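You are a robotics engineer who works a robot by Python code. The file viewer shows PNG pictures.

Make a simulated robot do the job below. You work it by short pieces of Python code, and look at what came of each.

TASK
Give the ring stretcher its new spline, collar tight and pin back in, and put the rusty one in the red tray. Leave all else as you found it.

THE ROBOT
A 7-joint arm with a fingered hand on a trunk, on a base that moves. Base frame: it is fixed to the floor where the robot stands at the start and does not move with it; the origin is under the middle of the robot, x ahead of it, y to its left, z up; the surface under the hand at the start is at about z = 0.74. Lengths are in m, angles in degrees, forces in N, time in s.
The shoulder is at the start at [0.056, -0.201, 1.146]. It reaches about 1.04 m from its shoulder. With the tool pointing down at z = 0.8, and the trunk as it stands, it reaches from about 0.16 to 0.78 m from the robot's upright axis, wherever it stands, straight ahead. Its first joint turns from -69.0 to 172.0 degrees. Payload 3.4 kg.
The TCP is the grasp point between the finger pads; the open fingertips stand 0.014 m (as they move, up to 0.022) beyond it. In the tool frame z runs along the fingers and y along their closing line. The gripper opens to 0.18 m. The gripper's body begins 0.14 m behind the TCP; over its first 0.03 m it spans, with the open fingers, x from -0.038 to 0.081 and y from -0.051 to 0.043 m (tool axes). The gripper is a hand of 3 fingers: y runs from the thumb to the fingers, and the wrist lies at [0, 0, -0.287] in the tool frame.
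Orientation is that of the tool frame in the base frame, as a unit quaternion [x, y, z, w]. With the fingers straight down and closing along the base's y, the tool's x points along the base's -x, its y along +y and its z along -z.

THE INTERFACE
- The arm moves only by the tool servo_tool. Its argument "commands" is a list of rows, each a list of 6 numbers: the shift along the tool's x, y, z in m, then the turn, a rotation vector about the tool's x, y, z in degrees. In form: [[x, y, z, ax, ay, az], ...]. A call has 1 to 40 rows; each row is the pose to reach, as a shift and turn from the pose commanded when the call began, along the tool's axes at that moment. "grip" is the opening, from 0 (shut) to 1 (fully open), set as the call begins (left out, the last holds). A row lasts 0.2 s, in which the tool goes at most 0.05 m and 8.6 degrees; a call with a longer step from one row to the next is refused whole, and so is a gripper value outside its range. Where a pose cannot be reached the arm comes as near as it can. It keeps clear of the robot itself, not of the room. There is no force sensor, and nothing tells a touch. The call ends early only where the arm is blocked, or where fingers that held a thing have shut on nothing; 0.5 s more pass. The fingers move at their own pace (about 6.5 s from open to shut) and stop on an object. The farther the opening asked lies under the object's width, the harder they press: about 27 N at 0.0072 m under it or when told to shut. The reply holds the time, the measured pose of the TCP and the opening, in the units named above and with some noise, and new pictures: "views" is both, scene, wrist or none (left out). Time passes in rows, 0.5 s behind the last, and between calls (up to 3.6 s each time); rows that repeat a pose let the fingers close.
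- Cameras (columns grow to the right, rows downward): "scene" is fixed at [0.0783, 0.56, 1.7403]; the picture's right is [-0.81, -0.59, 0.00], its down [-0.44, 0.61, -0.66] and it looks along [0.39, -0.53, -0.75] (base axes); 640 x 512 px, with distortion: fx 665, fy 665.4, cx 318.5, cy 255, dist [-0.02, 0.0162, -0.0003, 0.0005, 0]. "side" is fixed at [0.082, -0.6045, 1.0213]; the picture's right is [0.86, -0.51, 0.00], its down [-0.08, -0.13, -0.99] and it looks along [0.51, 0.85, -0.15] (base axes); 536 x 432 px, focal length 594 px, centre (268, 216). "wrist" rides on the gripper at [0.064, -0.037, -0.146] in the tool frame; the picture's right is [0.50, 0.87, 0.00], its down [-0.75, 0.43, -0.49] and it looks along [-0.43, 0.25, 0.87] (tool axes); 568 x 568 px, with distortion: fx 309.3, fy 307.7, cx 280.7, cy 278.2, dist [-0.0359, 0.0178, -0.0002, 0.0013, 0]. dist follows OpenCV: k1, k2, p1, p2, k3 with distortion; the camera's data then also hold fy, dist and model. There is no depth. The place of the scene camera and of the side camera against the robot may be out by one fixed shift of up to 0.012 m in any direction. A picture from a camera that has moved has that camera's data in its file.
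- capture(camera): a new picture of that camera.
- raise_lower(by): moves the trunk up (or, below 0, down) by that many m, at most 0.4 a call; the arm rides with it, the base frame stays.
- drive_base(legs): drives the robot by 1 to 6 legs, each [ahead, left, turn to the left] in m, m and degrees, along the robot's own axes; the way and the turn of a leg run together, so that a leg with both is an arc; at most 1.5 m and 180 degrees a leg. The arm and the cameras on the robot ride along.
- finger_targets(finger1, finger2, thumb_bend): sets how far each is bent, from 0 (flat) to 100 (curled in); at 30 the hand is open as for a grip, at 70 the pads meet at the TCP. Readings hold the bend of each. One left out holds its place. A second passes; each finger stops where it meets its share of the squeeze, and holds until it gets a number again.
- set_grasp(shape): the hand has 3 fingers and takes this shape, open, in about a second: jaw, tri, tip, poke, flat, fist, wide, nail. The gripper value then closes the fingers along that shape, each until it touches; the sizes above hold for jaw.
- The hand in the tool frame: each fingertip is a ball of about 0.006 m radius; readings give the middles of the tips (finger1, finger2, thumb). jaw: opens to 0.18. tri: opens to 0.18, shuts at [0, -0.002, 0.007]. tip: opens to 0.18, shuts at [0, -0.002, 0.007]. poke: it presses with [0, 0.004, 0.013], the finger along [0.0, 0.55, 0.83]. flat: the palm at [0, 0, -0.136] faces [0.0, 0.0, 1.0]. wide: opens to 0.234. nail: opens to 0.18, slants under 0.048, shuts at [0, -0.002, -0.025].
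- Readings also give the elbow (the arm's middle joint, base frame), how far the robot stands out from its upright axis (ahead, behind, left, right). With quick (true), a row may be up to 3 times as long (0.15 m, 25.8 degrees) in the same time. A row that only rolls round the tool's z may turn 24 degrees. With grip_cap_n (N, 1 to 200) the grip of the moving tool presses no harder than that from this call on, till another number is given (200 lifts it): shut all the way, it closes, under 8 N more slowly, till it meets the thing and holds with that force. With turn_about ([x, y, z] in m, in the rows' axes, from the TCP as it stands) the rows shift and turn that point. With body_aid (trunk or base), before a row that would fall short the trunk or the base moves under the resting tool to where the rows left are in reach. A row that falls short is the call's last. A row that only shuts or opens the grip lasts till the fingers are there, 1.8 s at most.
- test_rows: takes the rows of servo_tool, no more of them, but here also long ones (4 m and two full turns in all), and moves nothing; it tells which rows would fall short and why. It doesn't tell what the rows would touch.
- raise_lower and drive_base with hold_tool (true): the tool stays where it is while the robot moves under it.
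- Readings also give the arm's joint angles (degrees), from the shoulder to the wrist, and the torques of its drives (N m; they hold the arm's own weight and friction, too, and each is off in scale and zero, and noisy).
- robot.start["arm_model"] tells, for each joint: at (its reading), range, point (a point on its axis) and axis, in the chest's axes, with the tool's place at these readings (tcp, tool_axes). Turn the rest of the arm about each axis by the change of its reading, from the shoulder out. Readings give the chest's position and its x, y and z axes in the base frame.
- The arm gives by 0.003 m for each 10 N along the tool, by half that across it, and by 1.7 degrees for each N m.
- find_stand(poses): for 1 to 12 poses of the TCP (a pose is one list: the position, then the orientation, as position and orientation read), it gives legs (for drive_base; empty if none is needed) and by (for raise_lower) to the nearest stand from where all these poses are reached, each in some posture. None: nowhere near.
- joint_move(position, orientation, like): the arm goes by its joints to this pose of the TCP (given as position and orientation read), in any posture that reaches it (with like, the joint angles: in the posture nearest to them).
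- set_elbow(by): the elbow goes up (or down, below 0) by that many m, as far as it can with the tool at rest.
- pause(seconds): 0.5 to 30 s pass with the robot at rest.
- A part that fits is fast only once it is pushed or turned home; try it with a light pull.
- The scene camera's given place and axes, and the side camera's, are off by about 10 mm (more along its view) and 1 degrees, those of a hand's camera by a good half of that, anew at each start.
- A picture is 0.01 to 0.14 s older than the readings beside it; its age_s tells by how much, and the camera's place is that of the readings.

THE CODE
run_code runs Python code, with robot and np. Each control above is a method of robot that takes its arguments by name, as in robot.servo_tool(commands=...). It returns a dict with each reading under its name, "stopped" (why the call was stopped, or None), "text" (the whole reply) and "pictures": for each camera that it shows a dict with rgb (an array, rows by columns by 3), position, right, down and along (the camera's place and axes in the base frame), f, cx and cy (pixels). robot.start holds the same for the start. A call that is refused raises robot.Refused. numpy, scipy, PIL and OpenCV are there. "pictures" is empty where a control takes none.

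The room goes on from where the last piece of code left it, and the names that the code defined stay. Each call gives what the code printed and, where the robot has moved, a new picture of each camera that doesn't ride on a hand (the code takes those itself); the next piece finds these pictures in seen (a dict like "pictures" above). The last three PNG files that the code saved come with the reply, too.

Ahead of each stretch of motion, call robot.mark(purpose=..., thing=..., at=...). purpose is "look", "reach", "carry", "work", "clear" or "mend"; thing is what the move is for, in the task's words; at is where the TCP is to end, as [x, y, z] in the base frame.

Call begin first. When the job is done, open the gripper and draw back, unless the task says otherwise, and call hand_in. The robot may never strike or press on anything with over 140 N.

Request:
begin()

```text
The code runs in /workdir/runs/start0.
t: 0.0
position: [0.5264, 0.1235, 0.9965]
orientation: [0.0, 1.0, 0.0, -0.001]
grip_width: 0.1798
shape: jaw
bend: [30.0, 30.0, 30.0]
fingertips: [[0.0832, 0.0475, 0.0069], [-0.0833, 0.0476, 0.0067], [-0.0001, -0.0966, 0.0071]]
joint angles: [93.2, 4.2, -64.7, 98.3, 89.7, -115.3, 3.2]
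joint torques: [28.3, -0.14, 10.98, 1.18, -0.66, -0.05, 0.15]
elbow: [0.4412, -0.2022, 1.1338]
trunk travel left (down, up): [-0.254, 0.289]
robot x, y, heading: [0.0012, -0.0017, 0.1]
stands out: [0.619, 0.256, 0.238, 0.277]
chest position: [0.0395, -0.001, 1.147]
chest axes: [[0.9924, 0.0002, -0.1231], [0.0, 1.0, 0.0016], [0.1231, -0.0016, 0.9924]]
at 0 s; pictures: scene, side
```

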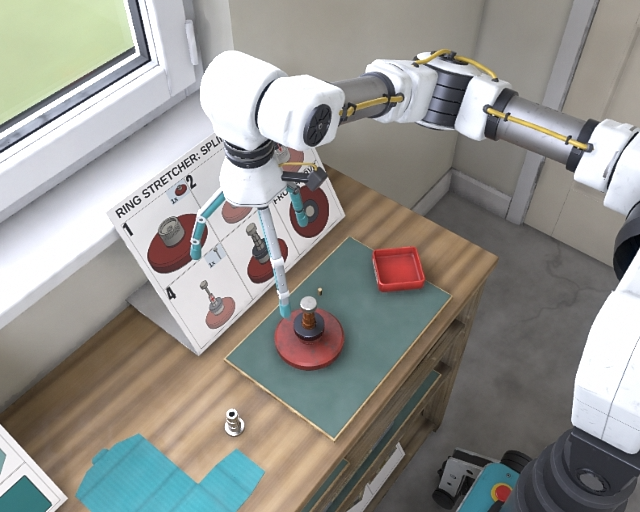

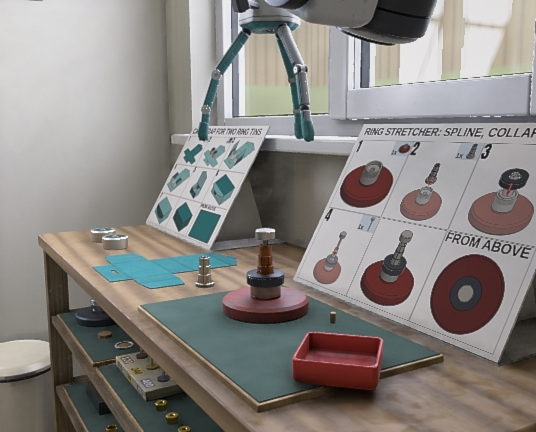

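```python
from PIL import Image
import cv2
print(robot.start.keys())
print(robot.start['text'] if 'text' in robot.start else '')
print(robot.start['arm_model'])
P={}
for c in ['scene','side','wrist']:
    r=robot.capture(camera=c)
    P[c]=r['pictures'][c]
    print({k:v for k,v in P[c].items() if k!='rgb'})
def crop(im,box,s,name):
    a=Image.fromarray(im).crop(box); a=a.resize((int(a.width*s),int(a.height*s)),Image.LANCZOS); a.save(name)
crop(P['side']['rgb'],(290,110,536,370),4,'a.png')
crop(P['side']['rgb'],(180,210,350,340),6,'b.png')
crop(P['wrist']['rgb'],(0,0,568,568),2,'c.png')
```

```text
dict_keys(['stopped', 'text', 't', 'position', 'orientation', 'grip_width', 'shape', 'bend', 'fingertips', 'joint angles', 'joint torques', 'elbow', 'trunk travel left (down, up)', 'robot x, y, heading', 'stands out', 'chest position', 'chest axes', 'pictures', 'arm_model'])
t: 0.0
position: [0.5264, 0.1235, 0.9965]
orientation: [0.0, 1.0, 0.0, -0.001]
grip_width: 0.1798
shape: jaw
bend: [30.0, 30.0, 30.0]
fingertips: [[0.0832, 0.0475, 0.0069], [-0.0833, 0.0476, 0.0067], [-0.0001, -0.0966, 0.0071]]
joint angles: [93.2, 4.2, -64.7, 98.3, 89.7, -115.3, 3.2]
joint torques: [28.3, -0.14, 10.98, 1.18, -0.66, -0.05, 0.15]
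elbow: [0.4412, -0.2022, 1.1338]
trunk travel left (down, up): [-0.254, 0.289]
robot x, y, heading: [0.0012, -0.0017, 0.1]
stands out: [0.619, 0.256, 0.238, 0.277]
chest position: [0.0395, -0.001, 1.147]
chest axes: [[0.9924, 0.0002, -0.1231], [0.0, 1.0, 0.0016], [0.1231, -0.0016, 0.9924]]
{'at': [93.22, 4.24, -64.73, 98.33, 89.72, -115.3, 3.17], 'range': [[-66.0, 170.0], [-23.0, 147.0], [-147.0, 147.0], [2.0, 144.0], [-164.0, 164.0], [-115.0, 115.0], [-172.0, 172.0]], 'point': [[0.0153, -0.1242, 0.0004], [0.0153, -0.1991, 0.0005], [0.1302, -0.2077, 0.0074], [0.3997, -0.1987, 0.0374], [0.4197, -0.0941, 0.0885], [0.4605, 0.1279, 0.1972], [0.4674, 0.1277, 0.1427]], 'axis': [[-0.0002, -1.0, 0.0016], [0.0601, -0.0016, -0.9982], [0.9954, -0.0741, 0.0601], [-0.086, -0.4242, 0.9015], [-0.1034, 0.9037, 0.4154], [0.9905, 0.0555, 0.1259], [0.1262, -0.0023, -0.992]], 'slides': [False, False, False, False, False, False, False], 'tcp': [0.4967, 0.1272, -0.0877], 'tool_axes': [[-0.992, -0.0001, -0.1262], [0.0002, 1.0, -0.0023], [0.1262, -0.0023, -0.992]]}
{'position': array([0.0783, 0.56  , 1.7403]), 'right': array([-0.8073, -0.5901,  0.    ]), 'down': array([-0.4437,  0.607 , -0.6593]), 'along': array([ 0.389 , -0.5323, -0.7519]), 'f': 665.0, 'cx': 318.5, 'cy': 255.0, 'fy': 665.4, 'dist': array([-0.02  ,  0.0162, -0.0003,  0.0005,  0.    ]), 'model': 'radial', 'age_s': 0.035}
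{'position': array([ 0.082 , -0.6045,  1.0213]), 'right': array([ 0.8583, -0.5131,  0.    ]), 'down': array([-0.0765, -0.1279, -0.9888]), 'along': array([ 0.5074,  0.8487, -0.149 ]), 'f': 593.5, 'cx': 268.0, 'cy': 216.0, 'age_s': 0.021}
{'position': array([0.4622, 0.0868, 1.1422]), 'right': array([-5.002e-01,  8.659e-01,  3.000e-04]), 'down': array([0.754 , 0.4354, 0.4919]), 'along': array([ 0.4258,  0.2462, -0.8706]), 'f': 309.3, 'cx': 280.7, 'cy': 278.2, 'fy': 307.7, 'dist': array([-0.0359,  0.0178, -0.0002,  0.0013,  0.    ]), 'model': 'radial', 'age_s': 0.032}
at 0 s; pictures: a.png, b.png, c.png
```

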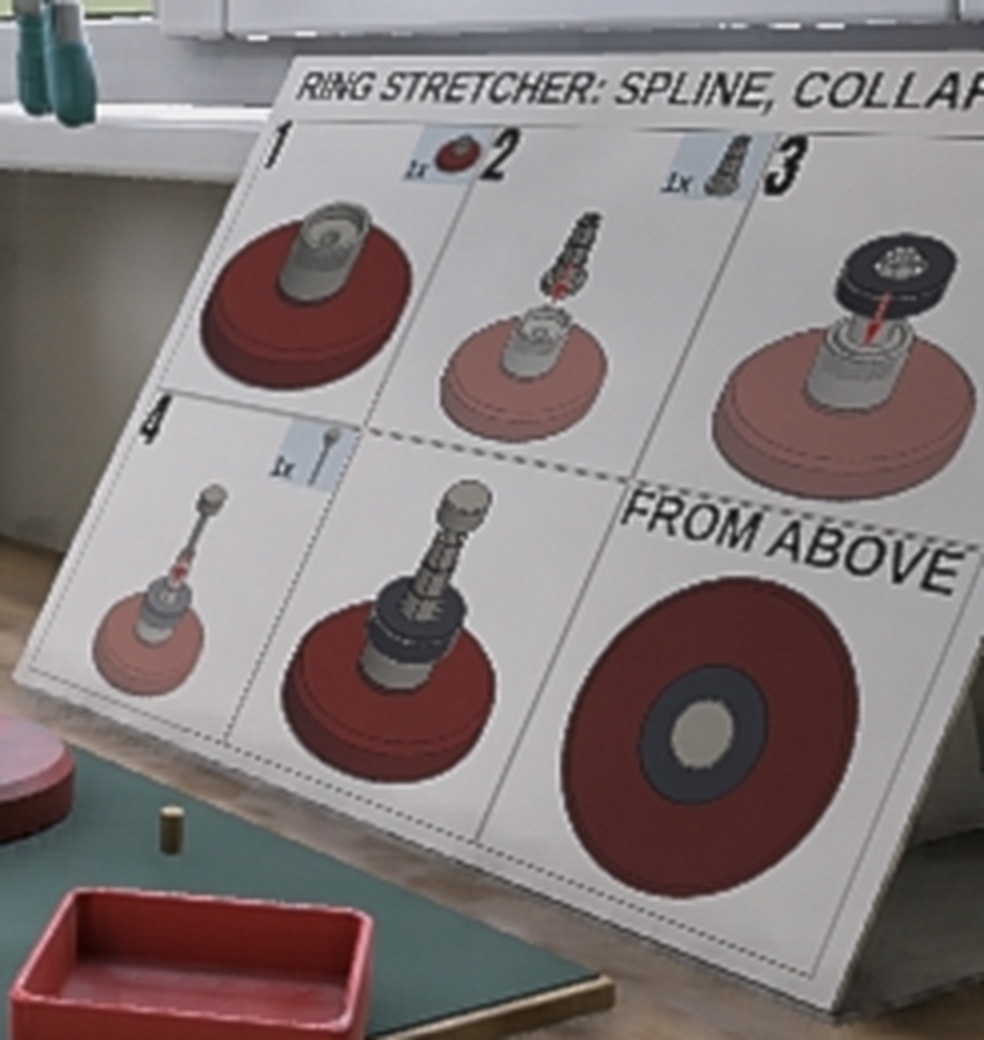

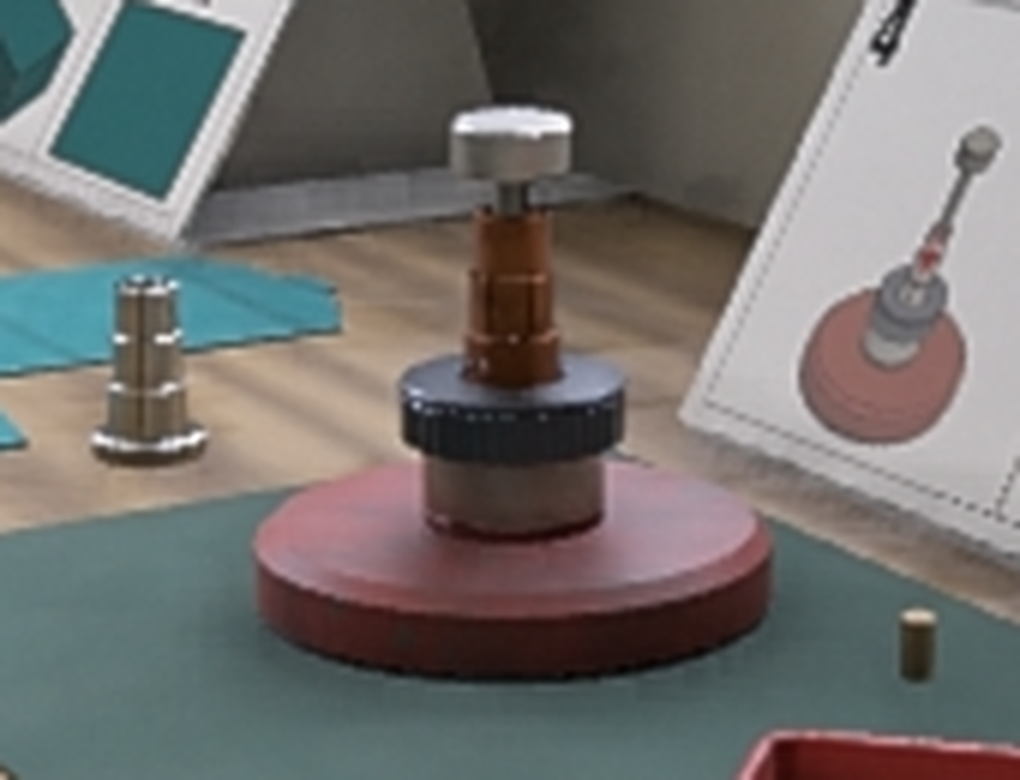

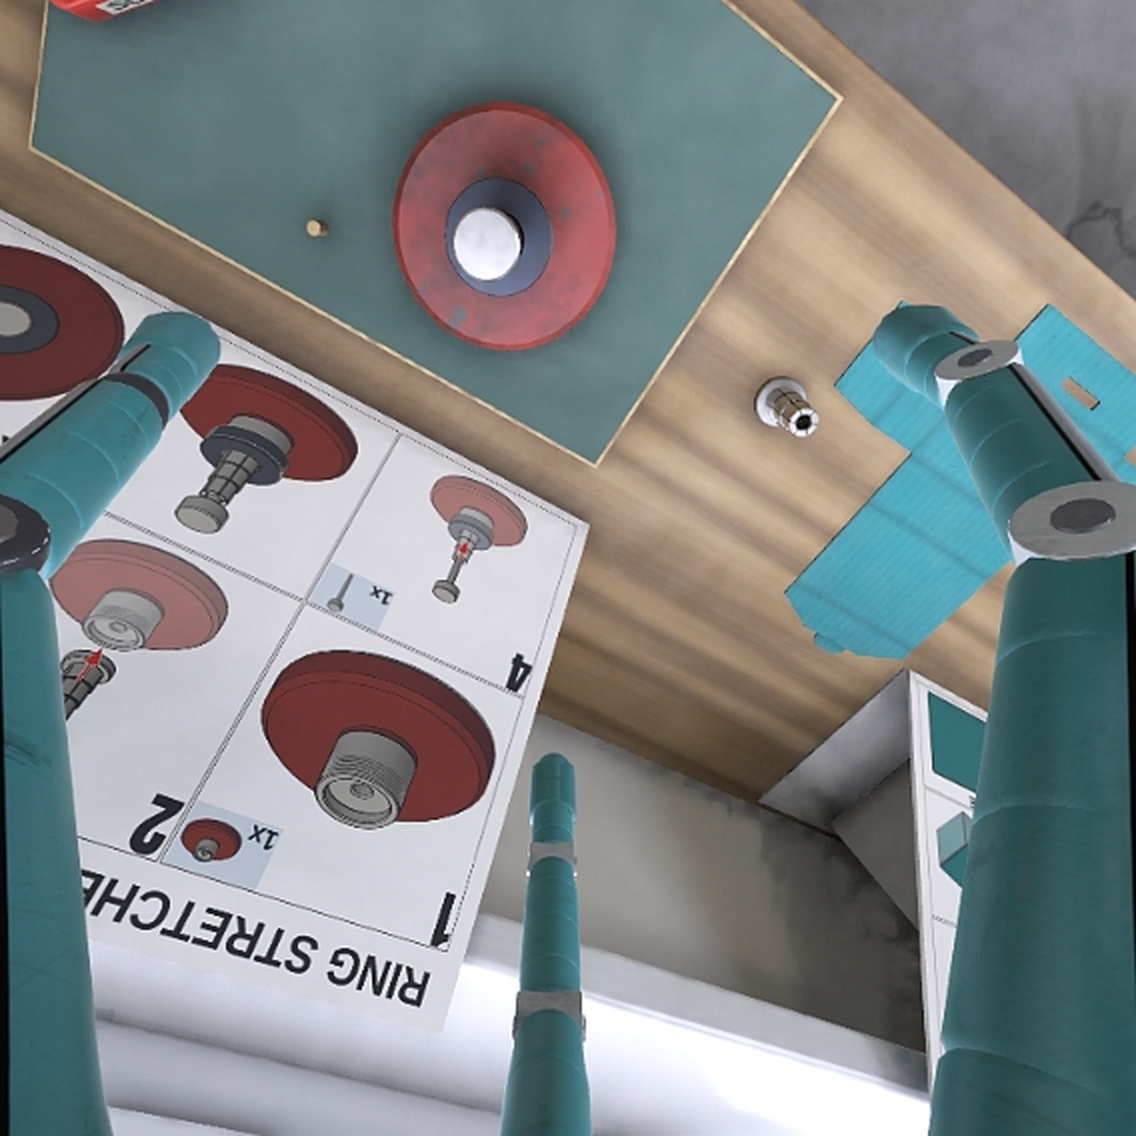

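```python
def ray(p,u,v):
    f=p['f']; fy=p.get('fy',f)
    K=np.array([[f,0,p['cx']],[0,fy,p['cy']],[0,0,1.]])
    d=np.array(p.get('dist',np.zeros(5)),float)
    x,y=cv2.undistortPoints(np.array([[[u,v]]],float),K,d)[0,0]
    D=x*np.array(p['right'])+y*np.array(p['down'])+np.array(p['along'])
    return np.array(p['position'],float),D/np.linalg.norm(D)
def proj(p,X):
    X=np.atleast_2d(np.array(X,float))-np.array(p['position'])
    c=np.stack([X@np.array(p['right']),X@np.array(p['down']),X@np.array(p['along'])],1)
    f=p['f']; fy=p.get('fy',f)
    K=np.array([[f,0,p['cx']],[0,fy,p['cy']],[0,0,1.]])
    d=np.array(p.get('dist',np.zeros(5)),float)
    uv,_=cv2.projectPoints(c,np.zeros(3),np.zeros(3),K,d)
    return uv[:,0,:]
def onz(p,u,v,z):
    o,d=ray(p,u,v); return o+d*(z-o[2])/d[2]
def tri(obs):
    A=np.zeros((3,3));b=np.zeros(3);R=[]
    for p,u,v in obs:
        o,d=ray(p,u,v);M=np.eye(3)-np.outer(d,d);A+=M;b+=M@o;R.append((o,M))
    X=np.linalg.solve(A,b)
    return X,[round(float(np.linalg.norm(M@(X-o))),4) for o,M in R]
def avg(c,n=8):
    ims=[robot.capture(camera=c)['pictures'][c] for i in range(n)]
    p=dict(ims[-1]); p['rgb']=np.clip(np.mean([i['rgb'].astype(float) for i in ims],0)+.5,0,255).astype(np.uint8)
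    for k in ['position','right','down','along']:
        p[k]=np.mean([i[k] for i in ims],0)
    return p
P0={c:avg(c) for c in ['scene','side','wrist']}
crop(P0['scene']['rgb'],(200,230,460,450),4,'a.png')
crop(P0['wrist']['rgb'],(130,30,430,250),4,'b.png')
crop(P0['wrist']['rgb'][::-1,::-1].copy(),(568-310,568-480,568,568-170),4,'c.png')
```

```text
at 0 s; pictures: a.png, b.png, c.png
```

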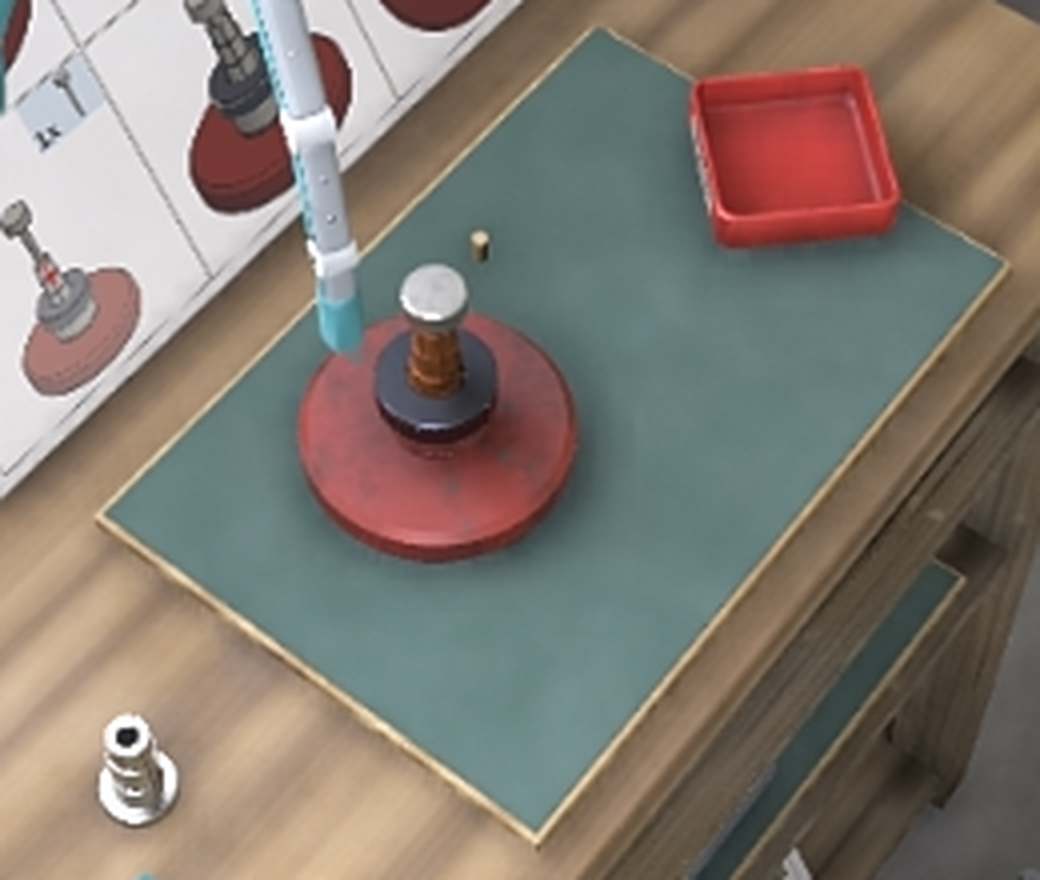

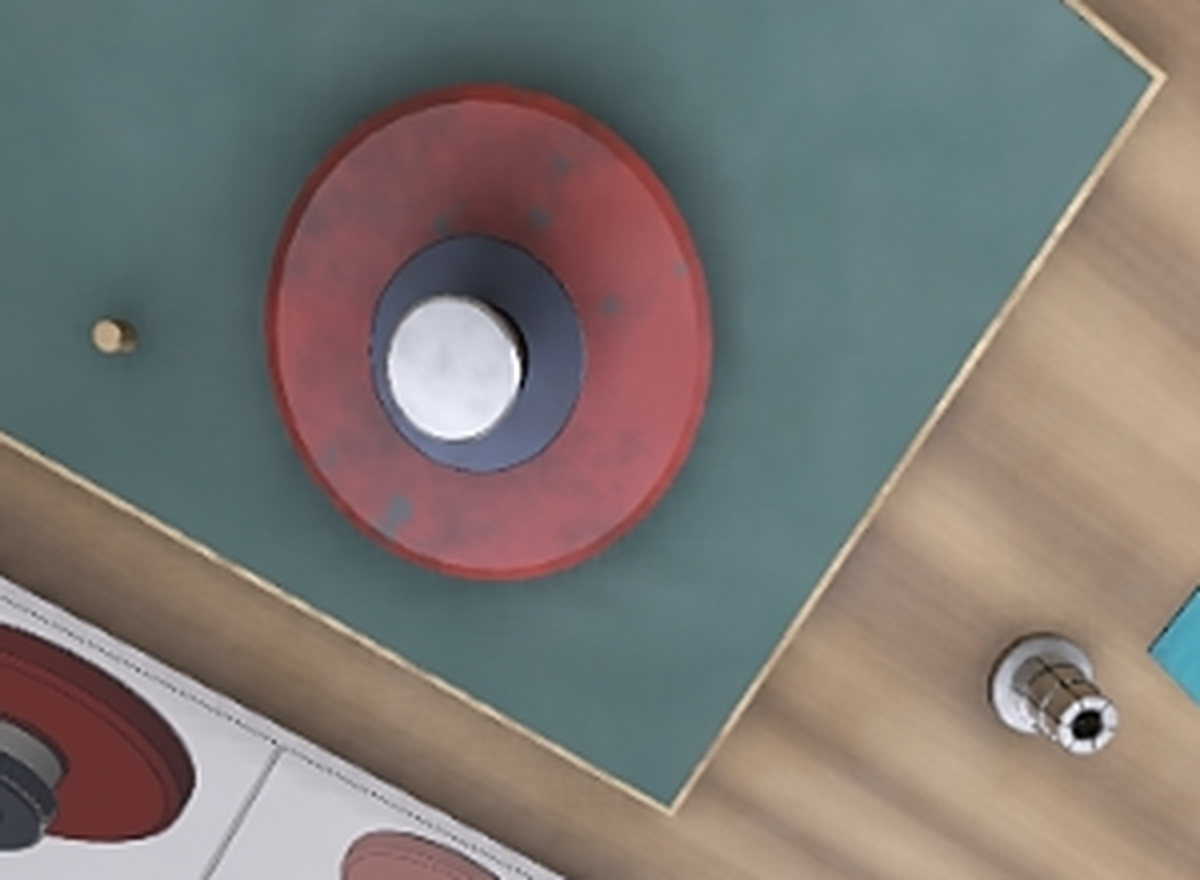

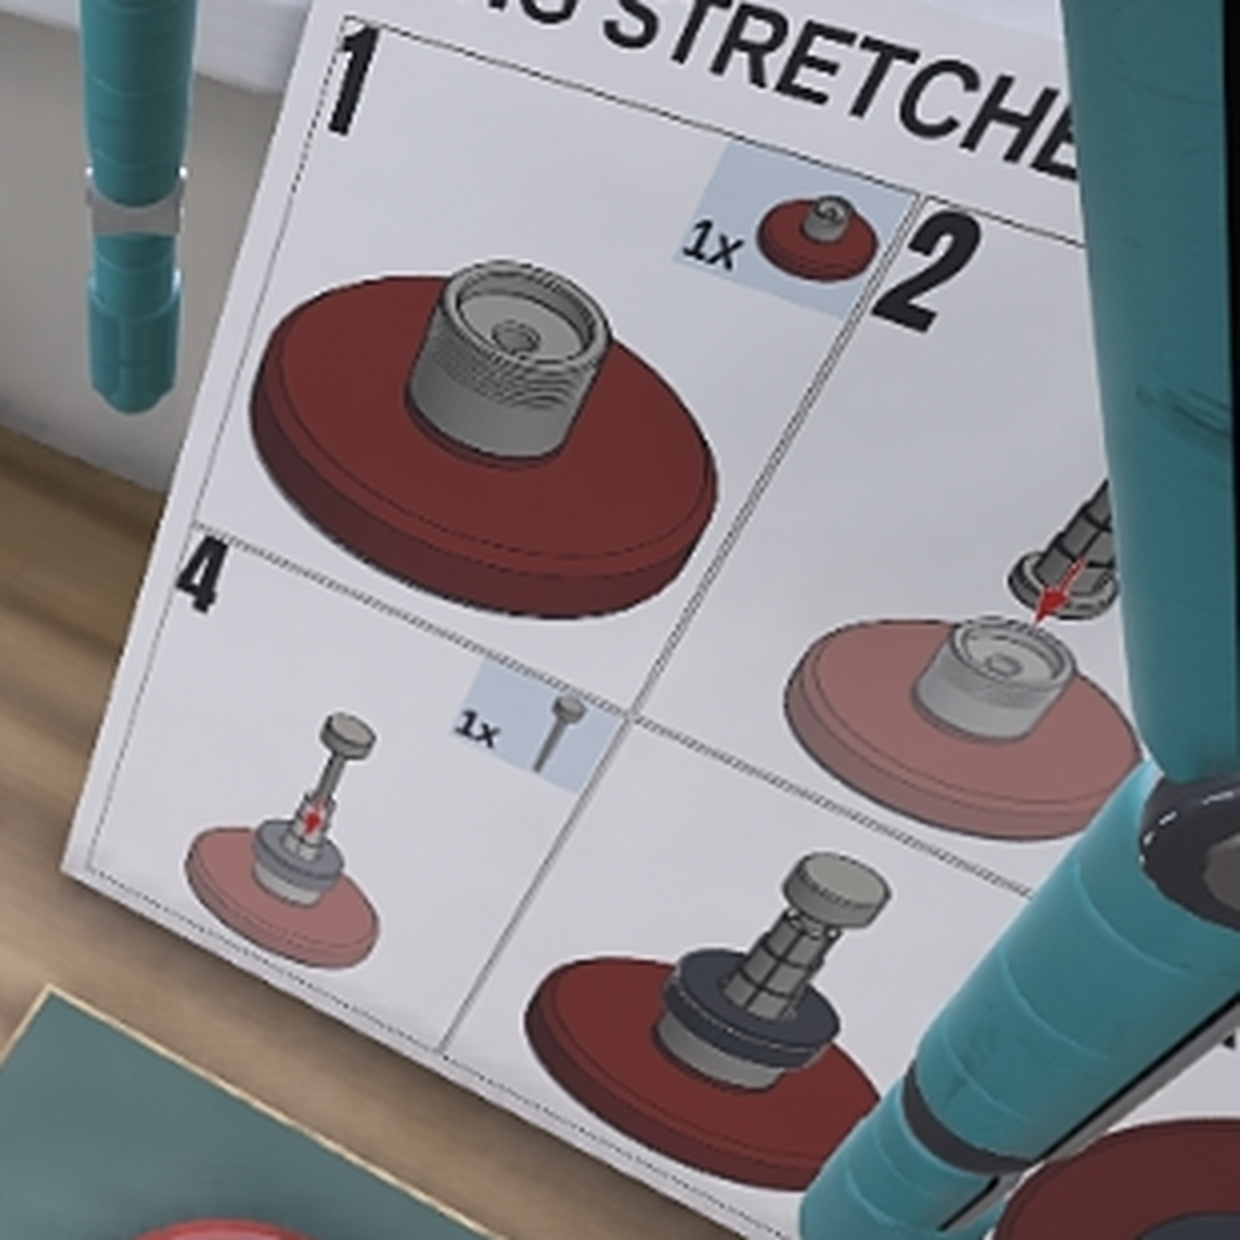

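```python
S,D,W=P0['scene'],P0['side'],P0['wrist']
sc=lambda x,y:(200+x/4,230+y/4)
wr=lambda x,y:(130+x/4,30+y/4)
sd=lambda x,y:(180+x/6,210+y/6)
for n,a,b,c in [('pin',sc(434,291),wr(454,368),sd(511,122)),('new',sc(127,736),wr(1087,724),sd(147,283)),('peg',sc(480,238),wr(108,335),sd(917,616)),('B',sc(538,842),wr(1167,77),(139,306)),('D',sc(599,26),(14.5,74.5),(442,354))]:
    print(n,tri([(S,*a),(W,*b),(D,*c)]),tri([(S,*a),(W,*b)]),tri([(W,*b),(D,*c)]))
from PIL import ImageDraw
def zoom(p,box,s,name=None,pts=None,curves=None,grid=10,gamma=1):
    im=p['rgb']
    if gamma!=1: im=(255*(im/255.)**gamma).astype(np.uint8)
    a=Image.fromarray(im).crop(box); a=a.resize((int(a.width*s),int(a.height*s)),Image.BICUBIC)
    d=ImageDraw.Draw(a)
    if grid:
        for u in range((box[0]//grid+1)*grid,box[2],grid):
            d.line([((u-box[0])*s,0),((u-box[0])*s,8)],fill='yellow'); d.text(((u-box[0])*s+2,8),str(u),fill='yellow')
        for v in range((box[1]//grid+1)*grid,box[3],grid):
            d.line([(0,(v-box[1])*s),(8,(v-box[1])*s)],fill='yellow'); d.text((10,(v-box[1])*s-5),str(v),fill='yellow')
    if pts is not None:
        for u,v in proj(p,pts):
            x,y=(u-box[0])*s,(v-box[1])*s
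            d.line([(x-6,y),(x+6,y)],fill='magenta');d.line([(x,y-6),(x,y+6)],fill='magenta')
    if curves is not None:
        for cv in curves:
            uv=(proj(p,cv)-np.array(box[:2]))*s
            for x,y in uv: d.ellipse([x-.8,y-.8,x+.8,y+.8],fill='lime')
    if name: a.save(name)
    return a
from scipy.spatial.transform import Rotation as Rot
def tips(r):
    return np.array(r['position'])+Rot.from_quat(r['orientation']).apply(np.array(r['fingertips']))
T0=tips(robot.start); print(T0)
zoom(D,(120,90,460,420),3.5,'a.png',pts=T0,grid=20)
zoom(S,(170,180,370,350),5,'b.png',pts=T0,grid=20)
zoom(W,(0,0,568,568),2,'c.png',pts=T0,grid=20)
```

```text
pin (array([0.47682503, 0.05952474, 0.88860378]), [0.0115, 0.0119, 0.0034]) (array([0.47470329, 0.06292751, 0.90218387]), [0.011, 0.011]) (array([0.48317475, 0.06914195, 0.88400965]), [0.0025, 0.0025])
new (array([0.47675143, 0.24809598, 0.81492914]), [0.0048, 0.0071, 0.0037]) (array([0.47814779, 0.24717204, 0.81689862]), [0.0057, 0.0057]) (array([0.48031614, 0.25497542, 0.81122224]), [0.0039, 0.0039])
peg (array([ 0.52180836, -0.0302486 ,  0.7931281 ]), [0.0145, 0.0146, 0.0031]) (array([ 0.51375994, -0.01761817,  0.82253441]), [0.0134, 0.0134]) (array([ 0.53002533, -0.01920346,  0.78632029]), [0.0013, 0.0013])
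B (array([0.34039342, 0.17636885, 0.77186168]), [0.0102, 0.011, 0.002]) (array([0.34114641, 0.17565484, 0.76845429]), [0.0105, 0.0105]) (array([0.3453506 , 0.18426764, 0.76865992]), [0.0042, 0.0042])
D (array([ 0.56063511, -0.17557094,  0.77865253]), [0.0192, 0.0188, 0.0024]) (array([ 0.56986703, -0.19174694,  0.75782083]), [0.0188, 0.0188]) (array([ 0.57214132, -0.16268612,  0.77094346]), [0.0002, 0.0002])
[[0.44318637 0.171      0.98976641]
 [0.60968643 0.1711     0.98963341]
 [0.5264858  0.0269     0.98939981]]
at 0 s; pictures: a.png, b.png, c.png
```

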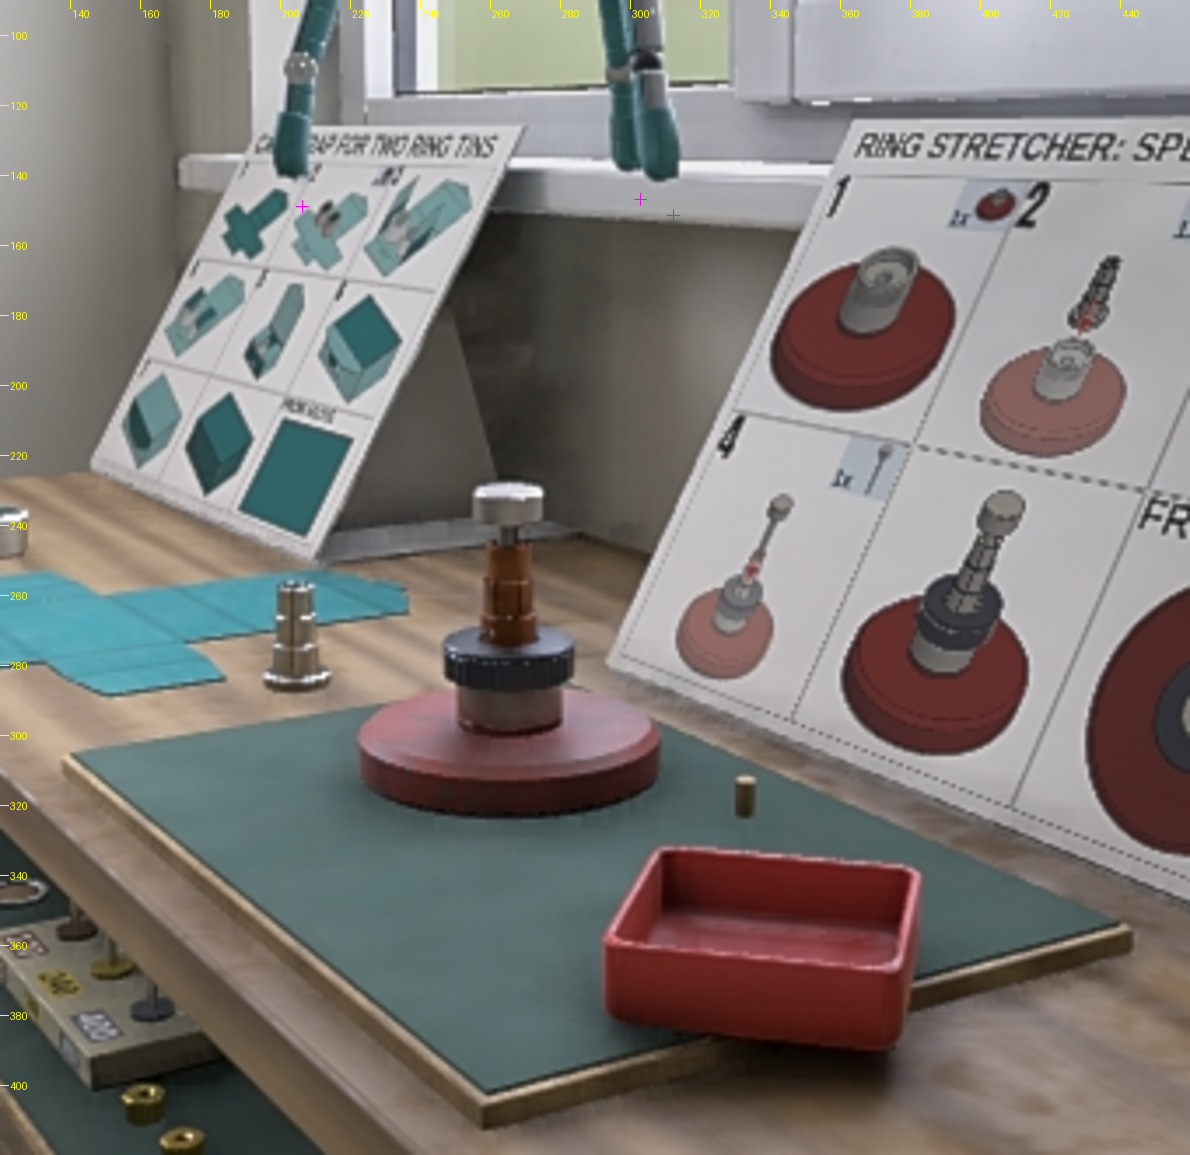

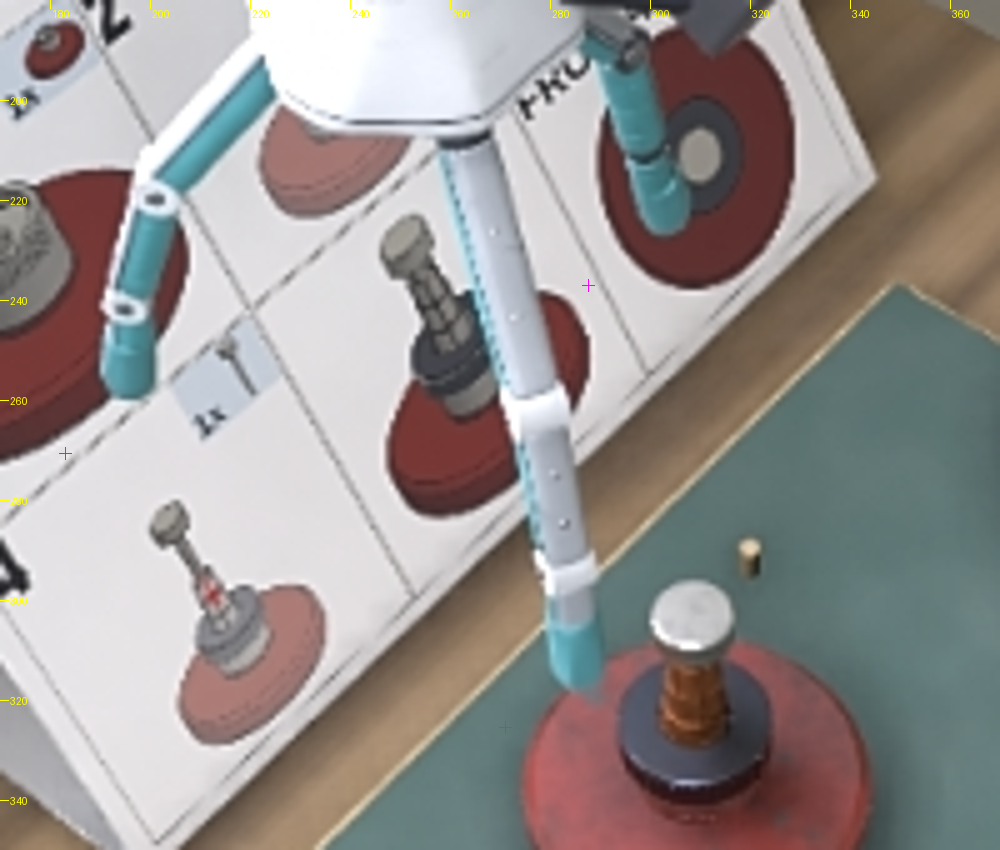

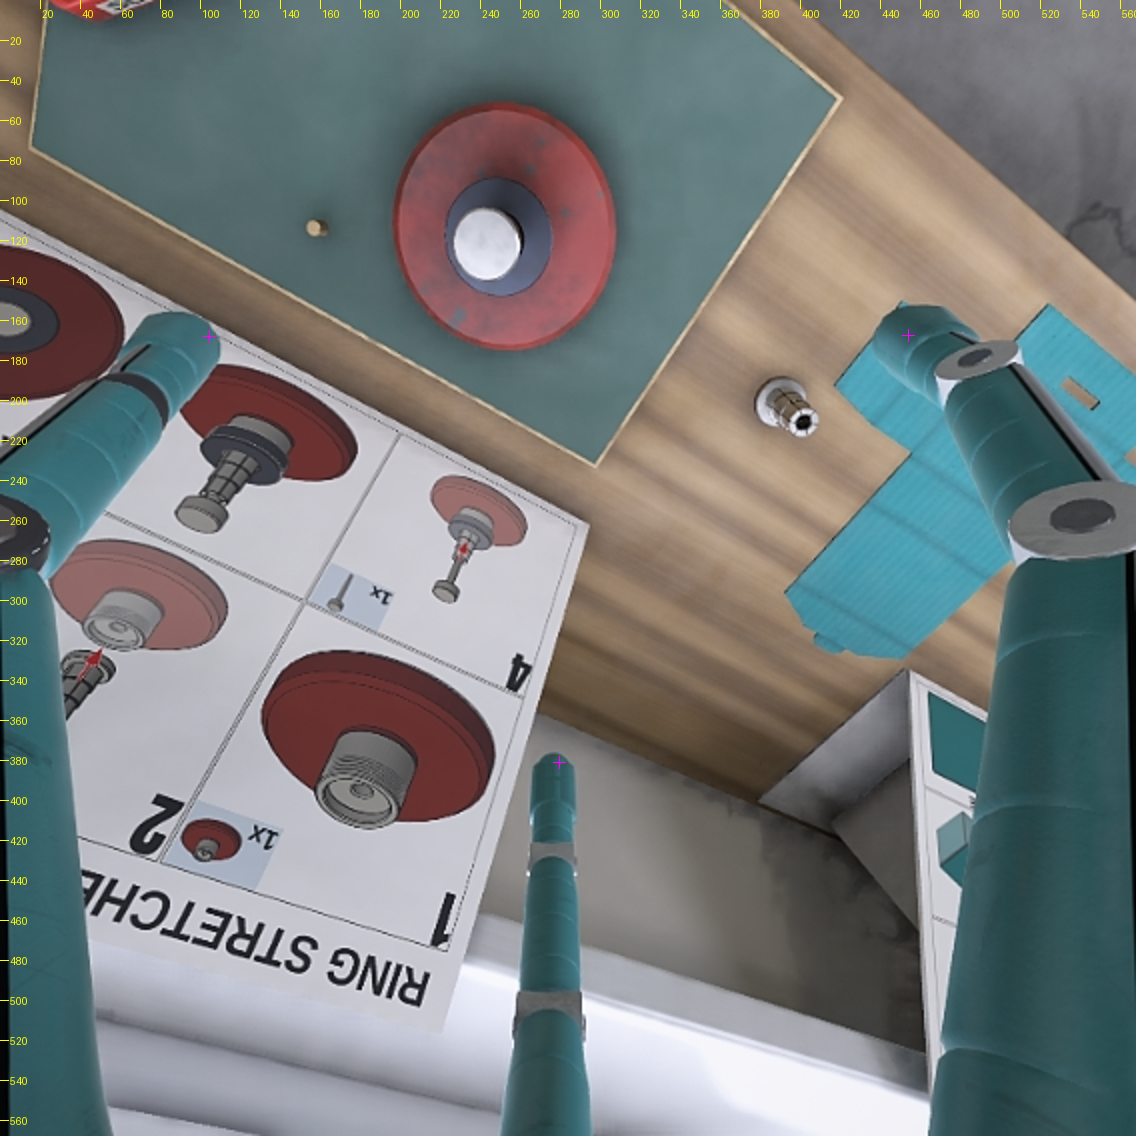

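```python
def sheet(items,name,half=12,s=12,cols=4,gamma=1):
    n=len(items); rows=(n+cols-1)//cols; w=2*half*s
    im=Image.new('RGB',(cols*w,rows*w))
    for i,it in enumerate(items):
        p,u,v=it[:3]; u=int(round(u));v=int(round(v))
        a=zoom(p,(u-half,v-half,u+half,v+half),s,grid=5,gamma=gamma)
        d=ImageDraw.Draw(a); x,y=(it[1]-u+half)*s,(it[2]-v+half)*s
        d.line([(x-5,y),(x+5,y)],fill='magenta');d.line([(x,y-5),(x,y+5)],fill='magenta')
        if len(it)>3 and it[3]:
            r=it[3]*s; d.ellipse([x-r,y-r,x+r,y+r],outline='magenta')
        im.paste(a,((i%cols)*w,(i//cols)*w))
    im.save(name)
sheet([(S,224,359.5),(S,334.5,440.5),(S,452.5,295.7),(S,349.7,236.5),(S,285.3,313.5,4.3),(S,195.7,255.5,4),(S,302.8,223,4),(S,308.5,302.7),(S,231.7,414),(S,320,289.5),(S,199,355),(S,345,215),(S,107,214)],'a.png')
sheet([(D,138,306),(D,258,403.5),(D,443,354),(D,203,136,4.2),(D,299,134.5,3.8),(D,308,137,4.6),(D,265,230.3),(D,204.5,257.2),(D,332.8,312.6),(D,293.5,279.5),(D,363,124),(D,498,363),(D,184,283.5),(D,210,249)],'b.png')
sheet([(W,297.7,233.7),(W,421.7,49.2),(W,14.5,74.5),(W,401.7,211),(W,157,113.7),(W,295,262),(W,222,516),(W,417.5,192),(W,454,335),(W,276,385,9)],'c.png')
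```

```text
at 0 s; pictures: a.png, b.png, c.png
```

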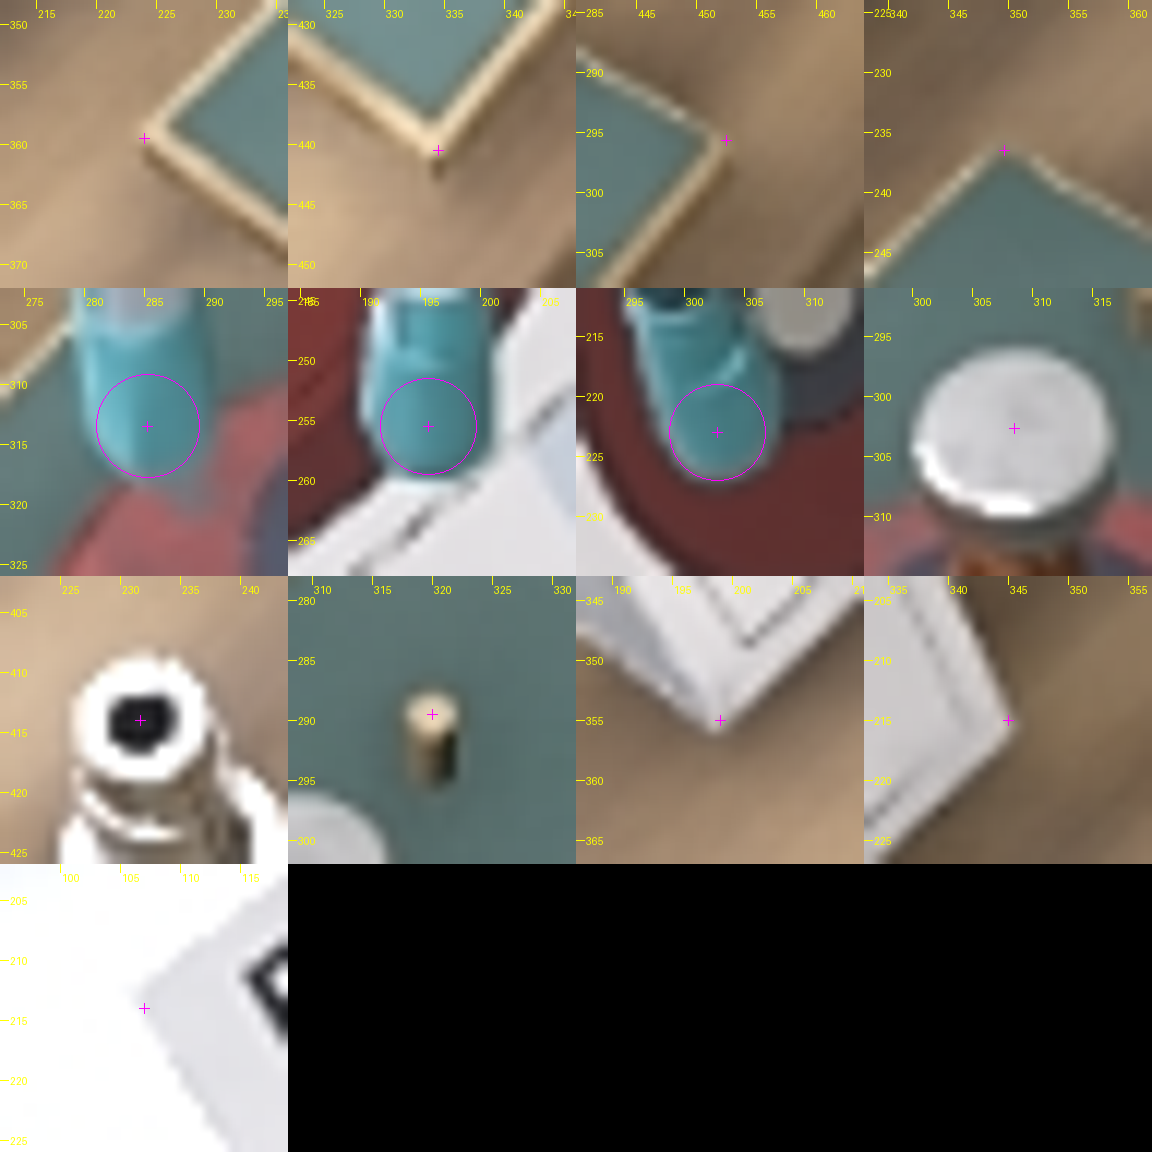

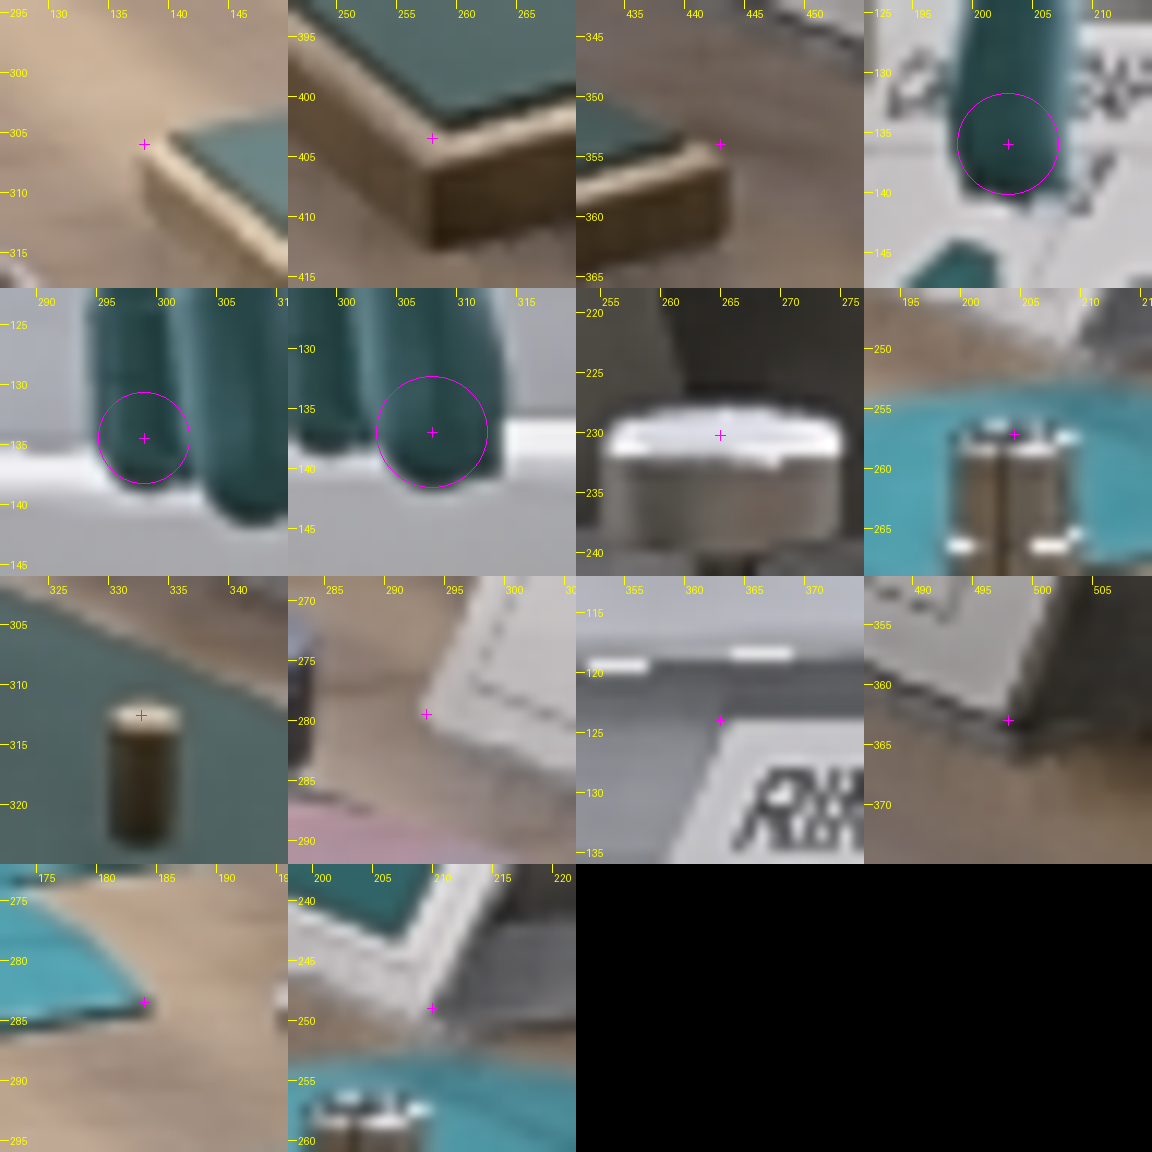

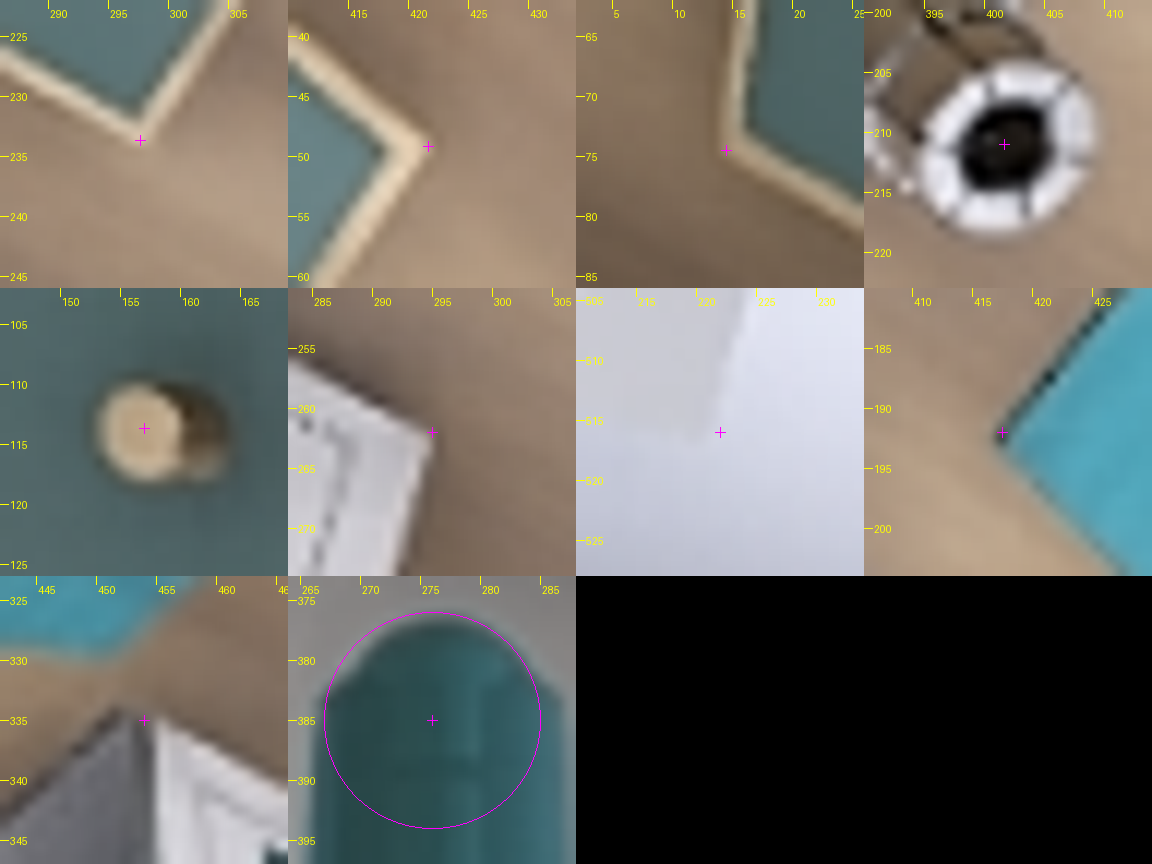

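```python
from scipy.optimize import least_squares
for c in P0: P0[c]['cam']=c
def corr(p,x):
    # x: 3 shift (camera axes), 3 rotvec (camera axes)
    M=np.stack([p['right'],p['down'],p['along']],1)
    U,_,Vt=np.linalg.svd(M); M=U@Vt
    q=dict(p); q['position']=np.array(p['position'])+M@x[:3]
    M2=M@Rot.from_rotvec(x[3:6]).as_matrix()
    q['right'],q['down'],q['along']=M2.T
    return q
OBS=[] # (pic, name or xyz, u, v, sigma)
def add(p,d,s=0.5):
    for k,(u,v) in d.items(): OBS.append((p,k,u,v,s))
add(S,dict(A=(223.6,358.8),B=(334.2,440.8),C=(452.7,295.8),D=(349.9,236.0),pin=(308.4,302.9),new=(231.8,414),peg=(319.9,289.5),cBL=(198.6,355.7),cBR=(345.5,215.8),cTL=(106.2,212.8)))
add(D,dict(B=(137.6,306.2),C=(257.7,405.8),D=(443.7,355),pin=(265.2,229.9),new=(204.3,257.5),peg=(333,312.6),cBL=(293,280),cTL=(363.2,124),cBR=(497.6,363.6),t1=(184.7,283.8)))
add(W,dict(A=(297.9,234.2),B=(422,48.9),D=(13.8,74.5),new=(401.9,211.1),peg=(156.7,114),pin=(243.5,122),cBL=(295.2,262.4),cTL=(221,517.3),t1=(417,192.6)))
for i,uv in enumerate([(285.2,313.6),(195.7,255.7),(302.8,223)]): OBS.append((S,T0[i],*uv,0.8))
for i,uv in enumerate([(203.2,136.4),(299,135),(308.3,137)]): OBS.append((D,T0[i],*uv,0.8))
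OBS.append((W,T0[1],276.5,384.5,1.5))
OBS.append((W,T0[0],450,169,4)); OBS.append((W,T0[2],97,171,4))
CAM={c:np.zeros(6) for c in ['scene','side','wrist']}
LM={}
def bundle(verbose=True):
    names=sorted({o[1] for o in OBS if isinstance(o[1],str)})
    for n in names:
        if n not in LM: LM[n]=tri([(o[0],o[2],o[3]) for o in OBS if isinstance(o[1],str) and o[1]==n])[0]
    cs=['scene','side','wrist']
    def un(x):
        return {c:x[6*i:6*i+6] for i,c in enumerate(cs)},{n:x[18+3*i:21+3*i] for i,n in enumerate(names)}
    def res(x):
        C,L=un(x); r=[]; cache={}
        for p,k,u,v,s in OBS:
            if id(p) not in cache: cache[id(p)]=corr(p,C[p['cam']])
            X=L[k] if isinstance(k,str) else k
            r+=list((proj(cache[id(p)],X)[0]-[u,v])/s)
        for c in cs:
            sp,sa=(0.004,0.5) if c=='wrist' else (0.012,0.9)
            r+=list(C[c][:3]/sp)+list(C[c][3:]/np.radians(sa))
        r+=[(L[k][2]-L['A'][2])/0.0002 for k in 'BCD']
        r+=list((L['A']+L['C']-L['B']-L['D'])[:2]/0.0002)
        r+=[((L['A']-L['B'])@(L['C']-L['B']))/0.3/0.0002]
        return np.array(r)
    x0=np.concatenate([CAM[c] for c in cs]+[LM[n] for n in names])
    s=least_squares(res,x0,x_scale=0.001,loss='soft_l1',f_scale=2)
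    C,L=un(s.x); CAM.update(C); LM.update(L)
    sdv=np.sqrt(np.diag(np.linalg.inv(s.jac.T@s.jac))); _,SL=un(sdv)
    if verbose:
        print('cost',s.cost,len(s.fun)-len(s.x))
        for c in cs: print(c,np.round(C[c][:3]*1000,1),np.round(np.degrees(C[c][3:]),2))
        for n in names: print(n,np.round(L[n],4),np.round(SL[n]*1000,1))
        for i,o in enumerate(OBS):
            e=s.fun[2*i:2*i+2]
            if np.abs(e).max()>1.5: print('res',o[0]['cam'],o[1],np.round(e*o[4],1))
bundle()
cc=lambda p: corr(p,CAM[p['cam']])
print(np.linalg.norm(LM['A']-LM['B']),np.linalg.norm(LM['C']-LM['B']))
```

```text
cost 10.565565328944006 49
scene [-5.2 -4.8 13.3] [-1.42 -0.99 -0.79]
side [ 3.3 17.2 -7.3] [-0.11  0.09  0.39]
wrist [ 2.  -1.5  3.1] [0.12 0.07 0.37]
A [0.5803 0.1852 0.7497] [1.2 1.1 1.6]
B [0.3423 0.1897 0.7497] [1.3 1.3 1.6]
C [ 0.3356 -0.1676  0.7497] [1.8 2.  1.6]
D [ 0.5735 -0.1721  0.7497] [1.6 1.9 1.6]
cBL [0.6204 0.2051 0.7453] [1.3 1.3 1.8]
cBR [ 0.6122 -0.2138  0.746 ] [2.  2.2 1.8]
cTL [0.7656 0.2015 1.0069] [1.7 1.2 1. ]
new [0.4837 0.2651 0.7896] [1.1 1.3 1.5]
peg [ 0.532  -0.0227  0.7653] [1.1 1.3 1.6]
pin [0.4849 0.0692 0.8649] [0.8 0.8 1.2]
t1 [0.458  0.2896 0.7428] [1.3 1.7 1.9]
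res scene D [-0.8 -0.4]
0.2379609498237021 0.35736053016675456
at 0 s; pictures: none, as the robot has not moved
```

```python
def circ(x,y,z,r,n=60):
    t=np.linspace(0,2*np.pi,n,endpoint=False); return np.stack([x+r*np.cos(t),y+r*np.sin(t),z+0*t],1)
ax=LM['pin'][:2].copy(); nx=LM['new'][:2].copy()
mod=[(0.7505,0.0575),(0.7645,0.0575),(0.7685,0.0535),(0.7705,0.02),(0.789,0.025),(0.802,0.025),(0.802,0.011),(0.842,0.008),(0.853,0.0135),(0.865,0.0135)]
cv=[circ(*ax,z,r) for z,r in mod]
cn=[circ(*nx,z,r) for z,r in [(0.743,0.0155),(0.747,0.0155),(0.747,0.011),(0.7896,0.008)]]
zoom(cc(D),(215,220,315,330),10,'a.png',curves=cv,gamma=.8)
zoom(cc(D),(215,220,315,330),10,'b.png',gamma=.7)
a=zoom(cc(D),(185,248,225,298),14,curves=cn);b=zoom(cc(W),(370,180,420,230),14,curves=cn)
im=Image.new('RGB',(a.width+b.width,a.height));im.paste(a,(0,0));im.paste(b,(a.width,0));im.save('c.png')
for n,(s_,d_) in dict(t1=(sc(692,78),(308,332)),t2=(sc(862,68),(383,338)),t3=(sc(900,203),(376,367)),t4=(sc(718,220),(292,359))).items():
    print(n,tri([(cc(S),*s_),(cc(D),*d_)]))
```

```text
t1 (array([ 0.46182486, -0.11201459,  0.79922618]), [0.0319, 0.0319])
t2 (array([ 0.44668451, -0.19860527,  0.79629955]), [0.0111, 0.0111])
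t3 (array([ 0.42385105, -0.18724577,  0.75632158]), [0.0332, 0.0332])
t4 (array([ 0.43875858, -0.09271439,  0.75597545]), [0.0161, 0.0161])
at 0 s; pictures: a.png, b.png, c.png
```

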